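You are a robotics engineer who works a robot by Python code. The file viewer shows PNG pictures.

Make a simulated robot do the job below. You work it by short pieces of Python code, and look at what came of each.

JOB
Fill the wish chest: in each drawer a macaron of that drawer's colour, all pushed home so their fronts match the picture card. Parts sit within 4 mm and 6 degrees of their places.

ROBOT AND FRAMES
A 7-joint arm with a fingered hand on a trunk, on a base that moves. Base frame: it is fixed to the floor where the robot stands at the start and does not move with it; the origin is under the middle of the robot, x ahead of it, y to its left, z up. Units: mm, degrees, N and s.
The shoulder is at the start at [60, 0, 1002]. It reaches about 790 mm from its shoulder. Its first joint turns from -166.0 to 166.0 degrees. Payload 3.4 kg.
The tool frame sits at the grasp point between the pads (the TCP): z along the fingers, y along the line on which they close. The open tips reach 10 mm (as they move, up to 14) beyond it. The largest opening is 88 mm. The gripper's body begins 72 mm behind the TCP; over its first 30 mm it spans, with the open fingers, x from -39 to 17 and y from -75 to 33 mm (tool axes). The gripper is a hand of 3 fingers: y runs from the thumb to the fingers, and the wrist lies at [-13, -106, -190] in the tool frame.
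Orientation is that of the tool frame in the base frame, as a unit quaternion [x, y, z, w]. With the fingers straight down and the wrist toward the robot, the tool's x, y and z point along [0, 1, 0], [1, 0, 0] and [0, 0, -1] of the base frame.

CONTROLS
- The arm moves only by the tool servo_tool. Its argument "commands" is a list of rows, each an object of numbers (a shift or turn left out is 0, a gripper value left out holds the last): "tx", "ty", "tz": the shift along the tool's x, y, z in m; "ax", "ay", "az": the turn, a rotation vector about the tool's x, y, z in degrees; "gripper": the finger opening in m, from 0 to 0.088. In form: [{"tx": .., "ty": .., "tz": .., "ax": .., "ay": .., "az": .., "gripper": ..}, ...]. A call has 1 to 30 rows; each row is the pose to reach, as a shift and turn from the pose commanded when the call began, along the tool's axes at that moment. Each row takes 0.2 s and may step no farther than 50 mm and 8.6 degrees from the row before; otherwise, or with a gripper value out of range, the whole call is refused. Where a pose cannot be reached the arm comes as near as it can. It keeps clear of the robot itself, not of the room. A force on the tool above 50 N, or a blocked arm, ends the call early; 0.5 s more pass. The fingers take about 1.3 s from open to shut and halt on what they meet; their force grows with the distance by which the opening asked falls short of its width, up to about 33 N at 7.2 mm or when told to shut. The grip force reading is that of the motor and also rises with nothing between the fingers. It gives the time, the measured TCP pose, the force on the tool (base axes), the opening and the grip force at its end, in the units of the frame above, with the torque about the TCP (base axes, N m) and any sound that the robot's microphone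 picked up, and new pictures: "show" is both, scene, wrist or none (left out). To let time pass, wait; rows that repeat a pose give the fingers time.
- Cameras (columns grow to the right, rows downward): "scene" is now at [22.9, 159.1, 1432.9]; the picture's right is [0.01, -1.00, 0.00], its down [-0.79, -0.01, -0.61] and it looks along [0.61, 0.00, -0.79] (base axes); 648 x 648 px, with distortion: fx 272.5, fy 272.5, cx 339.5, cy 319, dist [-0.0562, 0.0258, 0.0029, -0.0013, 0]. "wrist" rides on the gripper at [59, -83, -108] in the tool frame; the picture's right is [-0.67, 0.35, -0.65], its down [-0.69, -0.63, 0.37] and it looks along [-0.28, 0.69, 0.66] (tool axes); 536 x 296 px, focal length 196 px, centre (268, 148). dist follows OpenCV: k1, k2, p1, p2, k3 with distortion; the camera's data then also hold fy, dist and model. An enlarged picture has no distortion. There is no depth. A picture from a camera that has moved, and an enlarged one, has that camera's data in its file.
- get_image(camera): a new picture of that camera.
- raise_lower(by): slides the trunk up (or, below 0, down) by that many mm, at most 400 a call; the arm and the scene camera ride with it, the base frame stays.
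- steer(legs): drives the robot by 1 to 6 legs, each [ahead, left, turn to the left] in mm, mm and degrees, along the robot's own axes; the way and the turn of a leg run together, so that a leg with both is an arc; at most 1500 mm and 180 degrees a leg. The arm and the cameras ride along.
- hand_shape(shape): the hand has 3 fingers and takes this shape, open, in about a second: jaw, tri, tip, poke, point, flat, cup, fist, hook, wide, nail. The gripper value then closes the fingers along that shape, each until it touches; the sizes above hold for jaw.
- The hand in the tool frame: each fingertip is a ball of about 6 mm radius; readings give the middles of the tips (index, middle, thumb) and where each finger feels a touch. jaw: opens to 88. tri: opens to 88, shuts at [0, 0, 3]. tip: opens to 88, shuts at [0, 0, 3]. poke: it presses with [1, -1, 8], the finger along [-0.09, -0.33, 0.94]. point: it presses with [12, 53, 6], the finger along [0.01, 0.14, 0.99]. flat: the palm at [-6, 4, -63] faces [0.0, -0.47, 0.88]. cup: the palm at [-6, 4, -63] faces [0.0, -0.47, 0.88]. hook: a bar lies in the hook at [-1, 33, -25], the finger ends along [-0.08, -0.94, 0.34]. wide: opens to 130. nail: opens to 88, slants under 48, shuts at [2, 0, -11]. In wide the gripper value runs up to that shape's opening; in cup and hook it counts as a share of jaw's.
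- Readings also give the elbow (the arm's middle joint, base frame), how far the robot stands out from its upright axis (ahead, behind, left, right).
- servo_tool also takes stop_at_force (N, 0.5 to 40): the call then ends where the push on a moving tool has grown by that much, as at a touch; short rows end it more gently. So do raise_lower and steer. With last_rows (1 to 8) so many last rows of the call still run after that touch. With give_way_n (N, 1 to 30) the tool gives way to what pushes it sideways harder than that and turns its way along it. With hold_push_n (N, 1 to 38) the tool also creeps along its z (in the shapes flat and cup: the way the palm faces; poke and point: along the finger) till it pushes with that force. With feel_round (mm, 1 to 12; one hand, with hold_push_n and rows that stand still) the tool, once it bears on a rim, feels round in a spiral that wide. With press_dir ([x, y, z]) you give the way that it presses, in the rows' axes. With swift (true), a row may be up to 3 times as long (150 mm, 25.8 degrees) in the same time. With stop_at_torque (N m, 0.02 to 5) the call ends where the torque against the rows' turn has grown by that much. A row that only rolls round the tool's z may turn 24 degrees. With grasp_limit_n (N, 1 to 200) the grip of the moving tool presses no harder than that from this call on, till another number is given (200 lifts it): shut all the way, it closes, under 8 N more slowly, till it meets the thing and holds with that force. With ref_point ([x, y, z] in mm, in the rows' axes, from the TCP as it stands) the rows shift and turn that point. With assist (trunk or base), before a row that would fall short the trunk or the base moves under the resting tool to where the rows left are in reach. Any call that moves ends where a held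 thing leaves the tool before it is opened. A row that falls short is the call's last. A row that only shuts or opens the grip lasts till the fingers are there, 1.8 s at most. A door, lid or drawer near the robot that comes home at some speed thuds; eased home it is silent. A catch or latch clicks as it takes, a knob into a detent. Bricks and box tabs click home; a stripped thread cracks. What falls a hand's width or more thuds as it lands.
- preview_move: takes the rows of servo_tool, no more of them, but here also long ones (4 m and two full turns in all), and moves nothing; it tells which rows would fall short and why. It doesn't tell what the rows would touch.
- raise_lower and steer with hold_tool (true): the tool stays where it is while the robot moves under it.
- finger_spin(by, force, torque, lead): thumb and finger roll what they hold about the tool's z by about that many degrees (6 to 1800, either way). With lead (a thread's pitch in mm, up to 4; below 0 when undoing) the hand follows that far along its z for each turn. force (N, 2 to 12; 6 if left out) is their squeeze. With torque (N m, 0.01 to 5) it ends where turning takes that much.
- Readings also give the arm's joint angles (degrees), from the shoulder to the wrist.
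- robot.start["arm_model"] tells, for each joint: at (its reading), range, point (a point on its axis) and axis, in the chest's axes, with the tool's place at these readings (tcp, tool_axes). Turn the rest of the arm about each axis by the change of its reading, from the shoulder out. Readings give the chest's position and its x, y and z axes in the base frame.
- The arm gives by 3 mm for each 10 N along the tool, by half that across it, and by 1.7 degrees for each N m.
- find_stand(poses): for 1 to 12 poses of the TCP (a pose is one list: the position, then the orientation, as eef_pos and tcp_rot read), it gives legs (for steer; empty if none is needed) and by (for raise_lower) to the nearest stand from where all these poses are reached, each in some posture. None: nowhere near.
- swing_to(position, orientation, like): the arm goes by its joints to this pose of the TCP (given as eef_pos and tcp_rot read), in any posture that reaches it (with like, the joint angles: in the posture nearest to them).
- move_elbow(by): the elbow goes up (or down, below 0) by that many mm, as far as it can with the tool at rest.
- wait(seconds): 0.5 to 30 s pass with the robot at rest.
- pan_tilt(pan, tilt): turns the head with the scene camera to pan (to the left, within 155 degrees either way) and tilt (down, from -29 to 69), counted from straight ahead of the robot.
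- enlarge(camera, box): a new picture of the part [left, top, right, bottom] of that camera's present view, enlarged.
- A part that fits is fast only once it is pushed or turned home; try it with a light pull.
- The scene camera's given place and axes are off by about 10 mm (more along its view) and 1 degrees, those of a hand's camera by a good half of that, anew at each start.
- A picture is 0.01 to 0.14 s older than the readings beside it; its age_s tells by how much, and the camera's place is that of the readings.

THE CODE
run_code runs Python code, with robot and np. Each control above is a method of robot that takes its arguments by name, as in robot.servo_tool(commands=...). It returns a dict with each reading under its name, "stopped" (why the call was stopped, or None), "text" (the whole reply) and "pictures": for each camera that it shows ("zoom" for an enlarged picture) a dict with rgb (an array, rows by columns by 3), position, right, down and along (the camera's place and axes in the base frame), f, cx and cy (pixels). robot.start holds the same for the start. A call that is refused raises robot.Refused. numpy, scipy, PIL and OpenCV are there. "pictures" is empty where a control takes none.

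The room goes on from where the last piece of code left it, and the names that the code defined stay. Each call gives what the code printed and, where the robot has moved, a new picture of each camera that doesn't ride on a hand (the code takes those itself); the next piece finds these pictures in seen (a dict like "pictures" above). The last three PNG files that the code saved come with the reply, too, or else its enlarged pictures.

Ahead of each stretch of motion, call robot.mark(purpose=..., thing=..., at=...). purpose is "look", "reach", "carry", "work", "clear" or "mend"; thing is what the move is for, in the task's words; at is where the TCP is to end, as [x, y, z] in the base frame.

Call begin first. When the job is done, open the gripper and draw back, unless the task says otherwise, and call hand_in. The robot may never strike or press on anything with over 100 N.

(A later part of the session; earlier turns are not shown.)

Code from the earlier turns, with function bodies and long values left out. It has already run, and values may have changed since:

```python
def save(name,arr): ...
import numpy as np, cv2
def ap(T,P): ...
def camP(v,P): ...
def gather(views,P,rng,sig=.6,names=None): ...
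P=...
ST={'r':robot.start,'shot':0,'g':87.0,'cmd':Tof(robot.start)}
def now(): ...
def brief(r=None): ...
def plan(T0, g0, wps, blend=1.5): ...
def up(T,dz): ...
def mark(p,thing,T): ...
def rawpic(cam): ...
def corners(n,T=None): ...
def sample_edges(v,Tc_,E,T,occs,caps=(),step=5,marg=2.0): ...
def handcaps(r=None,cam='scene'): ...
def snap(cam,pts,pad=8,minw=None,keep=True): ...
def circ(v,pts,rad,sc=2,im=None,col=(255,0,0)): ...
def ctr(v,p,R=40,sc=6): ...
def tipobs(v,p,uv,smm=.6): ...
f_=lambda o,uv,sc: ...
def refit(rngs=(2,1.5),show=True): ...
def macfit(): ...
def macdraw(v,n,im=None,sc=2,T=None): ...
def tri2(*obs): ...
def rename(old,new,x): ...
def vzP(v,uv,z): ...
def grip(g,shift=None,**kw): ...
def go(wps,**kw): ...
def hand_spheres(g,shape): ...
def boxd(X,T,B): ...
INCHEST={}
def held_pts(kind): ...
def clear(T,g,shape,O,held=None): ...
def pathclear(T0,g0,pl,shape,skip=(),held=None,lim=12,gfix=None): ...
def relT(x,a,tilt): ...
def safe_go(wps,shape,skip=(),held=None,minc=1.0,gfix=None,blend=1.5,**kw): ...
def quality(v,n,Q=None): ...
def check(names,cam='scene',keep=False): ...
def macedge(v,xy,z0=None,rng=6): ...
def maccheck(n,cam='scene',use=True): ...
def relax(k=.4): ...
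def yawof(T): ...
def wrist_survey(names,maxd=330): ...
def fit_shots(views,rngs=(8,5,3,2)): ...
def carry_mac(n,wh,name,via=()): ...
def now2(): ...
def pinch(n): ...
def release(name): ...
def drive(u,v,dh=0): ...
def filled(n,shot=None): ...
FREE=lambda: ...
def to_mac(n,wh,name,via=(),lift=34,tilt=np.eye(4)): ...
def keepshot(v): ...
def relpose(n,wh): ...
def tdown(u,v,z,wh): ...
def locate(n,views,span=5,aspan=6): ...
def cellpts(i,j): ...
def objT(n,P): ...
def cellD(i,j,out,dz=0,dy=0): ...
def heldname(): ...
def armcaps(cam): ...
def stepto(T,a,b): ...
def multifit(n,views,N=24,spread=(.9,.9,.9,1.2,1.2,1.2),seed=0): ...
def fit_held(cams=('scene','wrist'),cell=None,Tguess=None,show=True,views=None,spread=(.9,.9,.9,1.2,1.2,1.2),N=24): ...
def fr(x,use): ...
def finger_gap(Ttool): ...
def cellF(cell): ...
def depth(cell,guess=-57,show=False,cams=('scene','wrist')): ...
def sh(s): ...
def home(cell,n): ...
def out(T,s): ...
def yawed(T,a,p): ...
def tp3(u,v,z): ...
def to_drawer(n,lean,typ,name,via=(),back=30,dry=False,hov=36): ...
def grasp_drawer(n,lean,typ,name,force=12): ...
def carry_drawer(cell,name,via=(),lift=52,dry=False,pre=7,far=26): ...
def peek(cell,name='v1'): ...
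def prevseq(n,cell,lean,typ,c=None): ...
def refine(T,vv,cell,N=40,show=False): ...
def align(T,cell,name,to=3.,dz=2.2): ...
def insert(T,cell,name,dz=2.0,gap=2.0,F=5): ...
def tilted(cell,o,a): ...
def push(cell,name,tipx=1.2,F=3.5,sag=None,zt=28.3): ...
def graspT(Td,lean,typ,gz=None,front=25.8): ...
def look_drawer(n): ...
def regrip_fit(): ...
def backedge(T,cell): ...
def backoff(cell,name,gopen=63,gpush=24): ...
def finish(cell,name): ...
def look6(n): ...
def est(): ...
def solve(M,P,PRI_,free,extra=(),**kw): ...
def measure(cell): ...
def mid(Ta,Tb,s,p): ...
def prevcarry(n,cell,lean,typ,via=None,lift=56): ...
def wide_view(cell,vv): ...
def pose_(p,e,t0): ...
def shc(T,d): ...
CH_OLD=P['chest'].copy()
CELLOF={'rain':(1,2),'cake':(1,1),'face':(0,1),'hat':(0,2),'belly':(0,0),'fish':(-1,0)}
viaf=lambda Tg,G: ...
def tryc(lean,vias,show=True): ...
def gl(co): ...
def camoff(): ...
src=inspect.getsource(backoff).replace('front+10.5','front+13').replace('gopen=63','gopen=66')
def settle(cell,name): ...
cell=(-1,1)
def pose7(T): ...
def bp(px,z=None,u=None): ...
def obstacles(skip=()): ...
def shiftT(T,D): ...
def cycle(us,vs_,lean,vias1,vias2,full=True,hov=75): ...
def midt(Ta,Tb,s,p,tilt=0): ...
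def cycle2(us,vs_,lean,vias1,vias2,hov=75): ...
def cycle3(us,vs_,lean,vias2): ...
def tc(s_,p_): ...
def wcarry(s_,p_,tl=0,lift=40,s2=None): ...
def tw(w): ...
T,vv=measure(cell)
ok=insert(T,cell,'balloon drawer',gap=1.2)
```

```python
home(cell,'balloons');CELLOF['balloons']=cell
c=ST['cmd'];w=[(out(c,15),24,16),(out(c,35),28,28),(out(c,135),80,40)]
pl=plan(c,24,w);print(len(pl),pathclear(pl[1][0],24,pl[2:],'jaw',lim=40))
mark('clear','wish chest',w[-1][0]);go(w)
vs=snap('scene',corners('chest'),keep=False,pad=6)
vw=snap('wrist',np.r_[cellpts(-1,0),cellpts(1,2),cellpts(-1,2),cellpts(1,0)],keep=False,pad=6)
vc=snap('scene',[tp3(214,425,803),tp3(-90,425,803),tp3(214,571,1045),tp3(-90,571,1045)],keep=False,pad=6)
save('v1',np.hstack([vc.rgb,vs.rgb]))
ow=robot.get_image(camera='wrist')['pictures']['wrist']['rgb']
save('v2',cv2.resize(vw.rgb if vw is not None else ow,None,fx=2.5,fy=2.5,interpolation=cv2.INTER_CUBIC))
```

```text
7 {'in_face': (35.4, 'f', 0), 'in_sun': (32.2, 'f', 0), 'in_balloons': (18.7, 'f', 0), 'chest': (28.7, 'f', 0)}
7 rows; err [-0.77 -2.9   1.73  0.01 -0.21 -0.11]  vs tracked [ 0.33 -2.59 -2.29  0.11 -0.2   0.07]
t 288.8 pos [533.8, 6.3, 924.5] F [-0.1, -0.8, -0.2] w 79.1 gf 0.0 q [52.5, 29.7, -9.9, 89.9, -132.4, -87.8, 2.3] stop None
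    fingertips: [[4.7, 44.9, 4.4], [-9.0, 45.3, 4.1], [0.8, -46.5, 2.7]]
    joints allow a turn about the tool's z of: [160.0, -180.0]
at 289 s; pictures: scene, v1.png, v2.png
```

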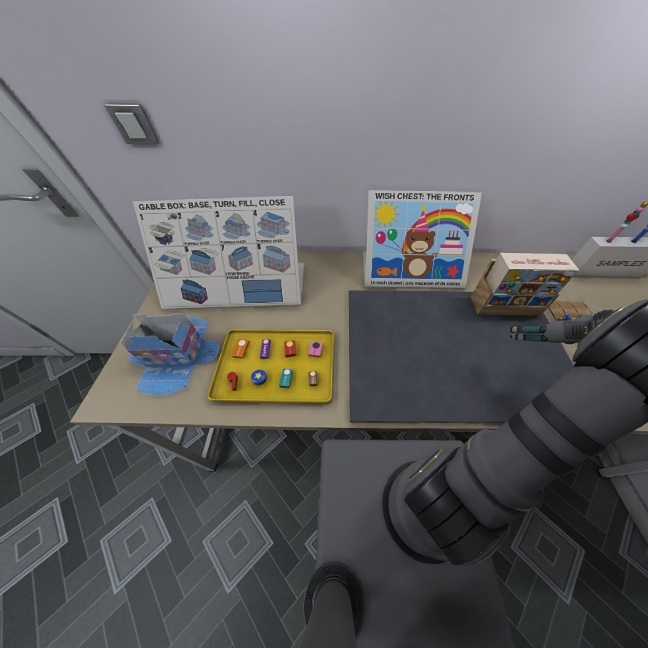

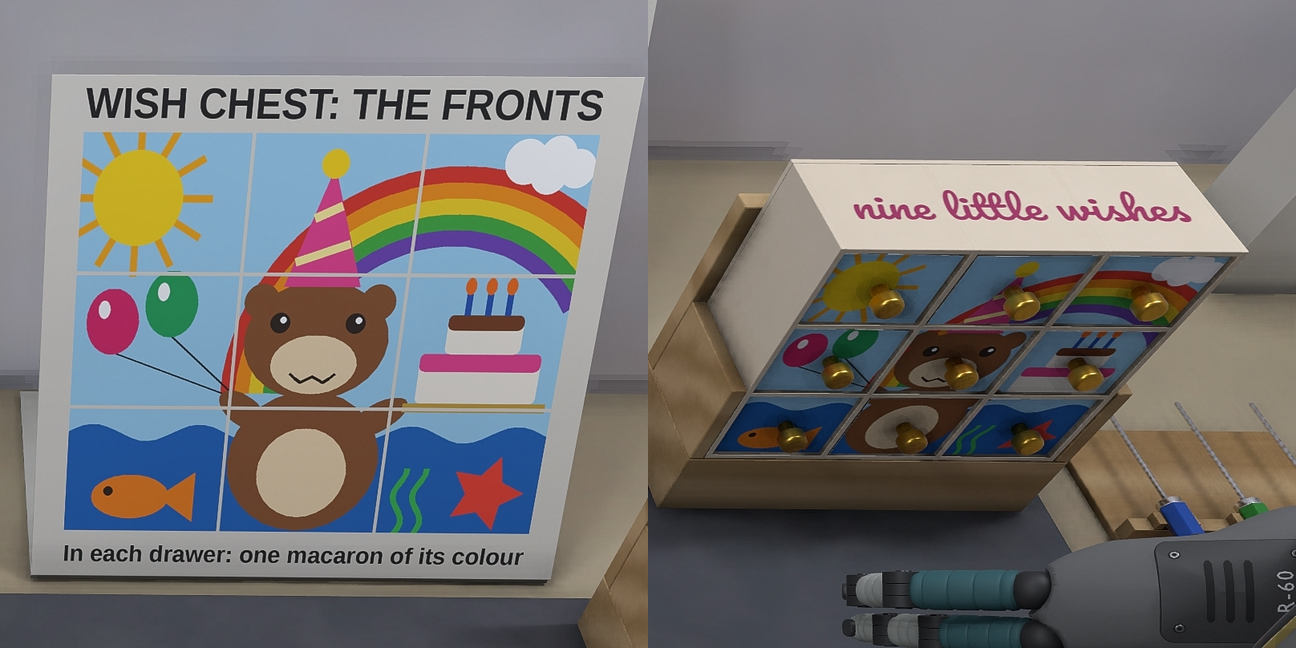

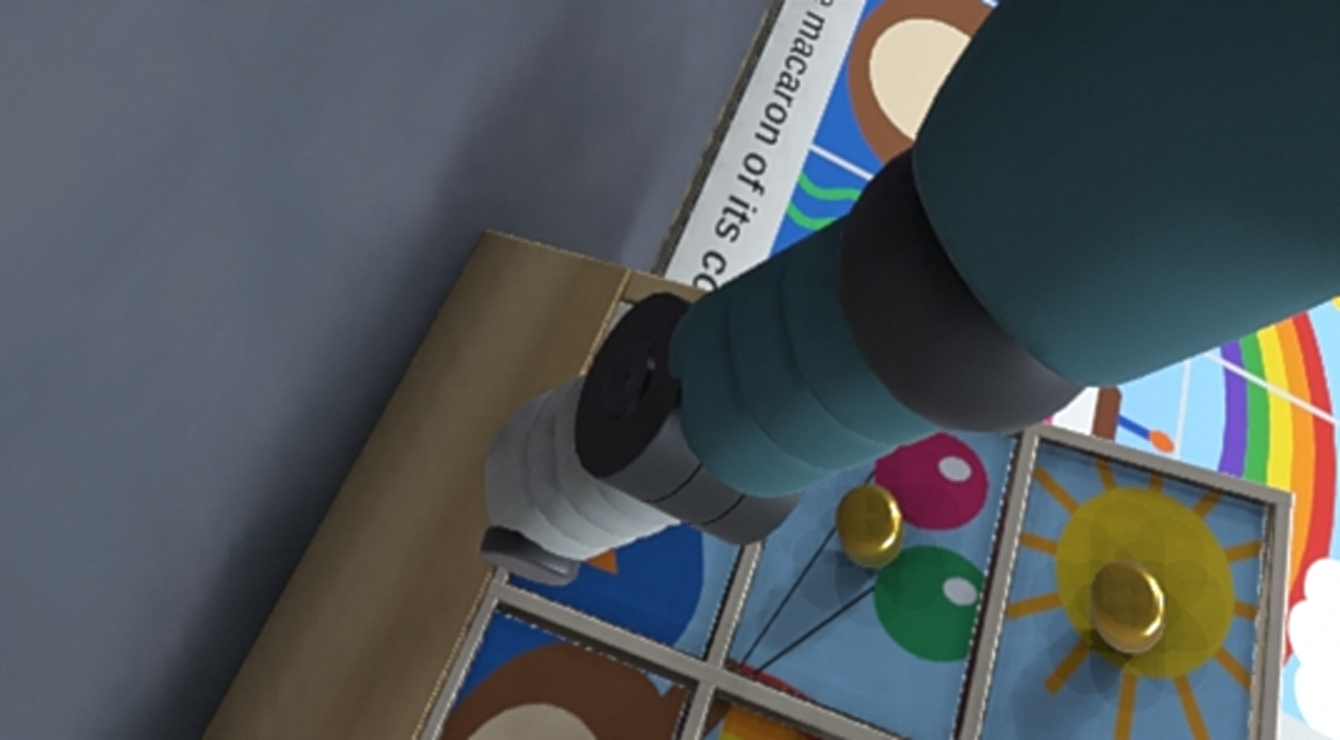

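```python
vk=snap('scene',np.r_[cellpts(-1,0),cellpts(1,2),cellpts(-1,2),cellpts(1,0)],keep=False,pad=3)
vk.objs=['chest']+['in_'+k for k in INCHEST];Q=dict(P)
for rng in (4,2.5,1.5):
    solve(gather([vk],Q,rng,names=['chest']),Q,{'chest':(P['chest'],[3,3,.3,1,.01,.01])},['chest'],iters=2,c=rng/3)
print('chest',Q['chest'],'first place',CH_OLD,quality(vk,'chest',Q))
Tc=camP(vk,Q);Tch=objT('chest',Q);cw,ch,tw_,th_=P['cdim'][:4]
im=cv2.resize(vk.rgb,None,fx=2,fy=2,interpolation=cv2.INTER_CUBIC)
for nm_,(i,j) in CELLOF.items():
    o_=np.array([0,i*(cw+tw_),j*(ch+th_)+20.1]);a_=np.linspace(0,2*np.pi,28)
    ring=np.c_[np.full(28,10.2),6*np.cos(a_),6*np.sin(a_)]+o_
    for x_ in vk.pr(Tc,ap(Tch,ring)): cv2.circle(im,(int(round(x_[0]*2+.5)),int(round(x_[1]*2+.5))),1,(0,255,255),-1)
save('v1',im[250:1050])
ov=robot.get_image(camera='scene')['pictures']['scene']['rgb']
st=robot.start['pictures'].get('scene');
if st is not None: save('v2',np.hstack([st['rgb'],ov]))
```

```text
chest [691.19  -3.17 852.51 196.67  -0.03   0.02] first place [691.5   -4.9  852.55 196.71  -0.03   0.03] (0.94, 593)
at 289 s; pictures: v1.png, v2.png
```

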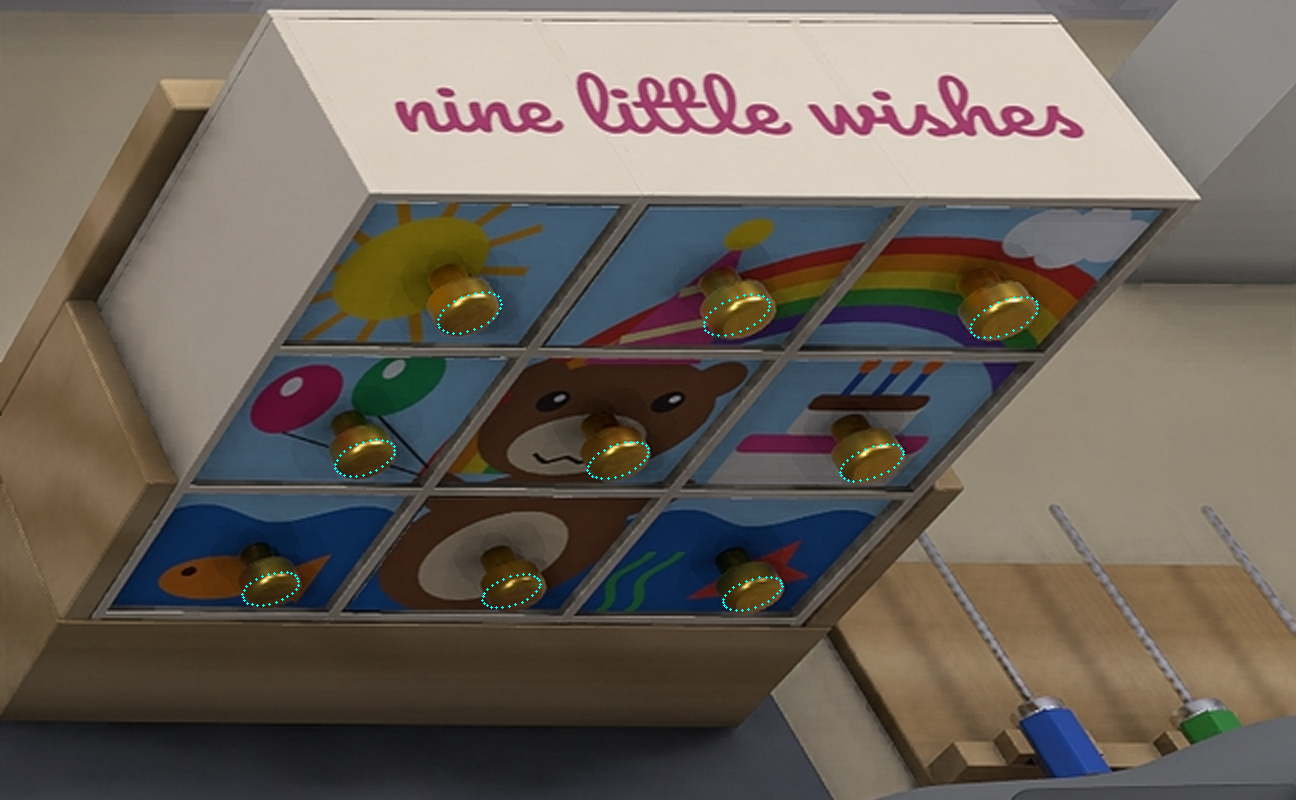

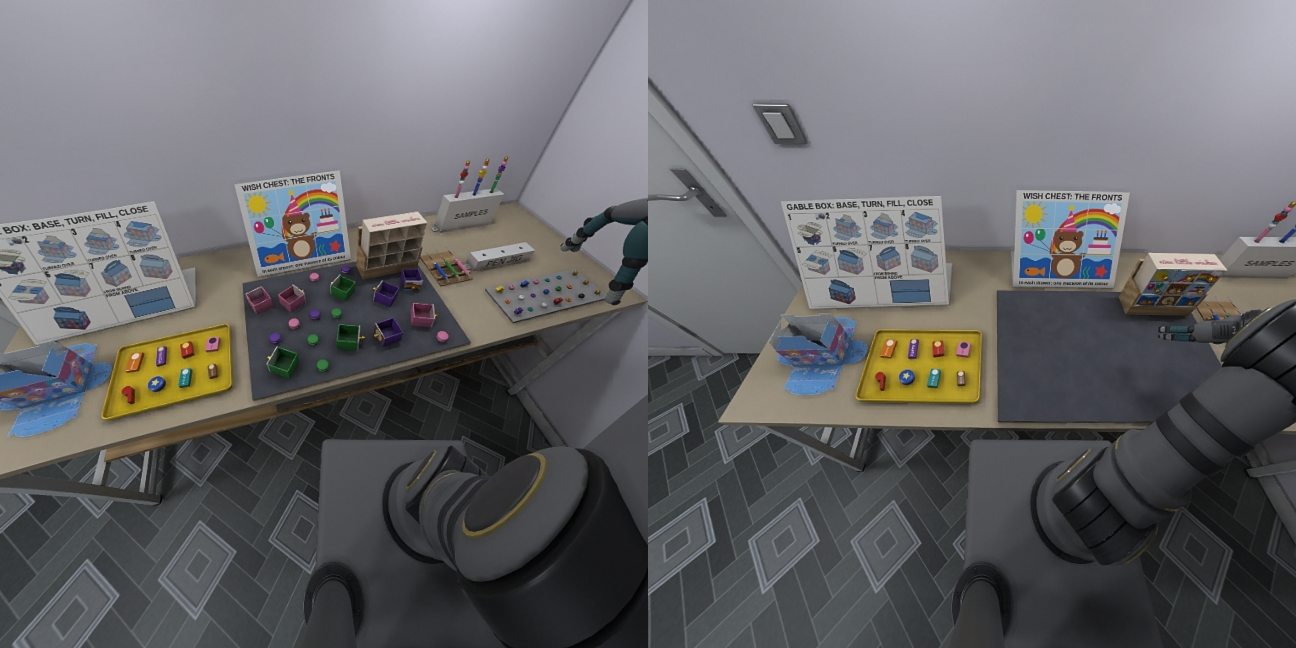

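Request:
hand_in()

```text
Handed in.
```

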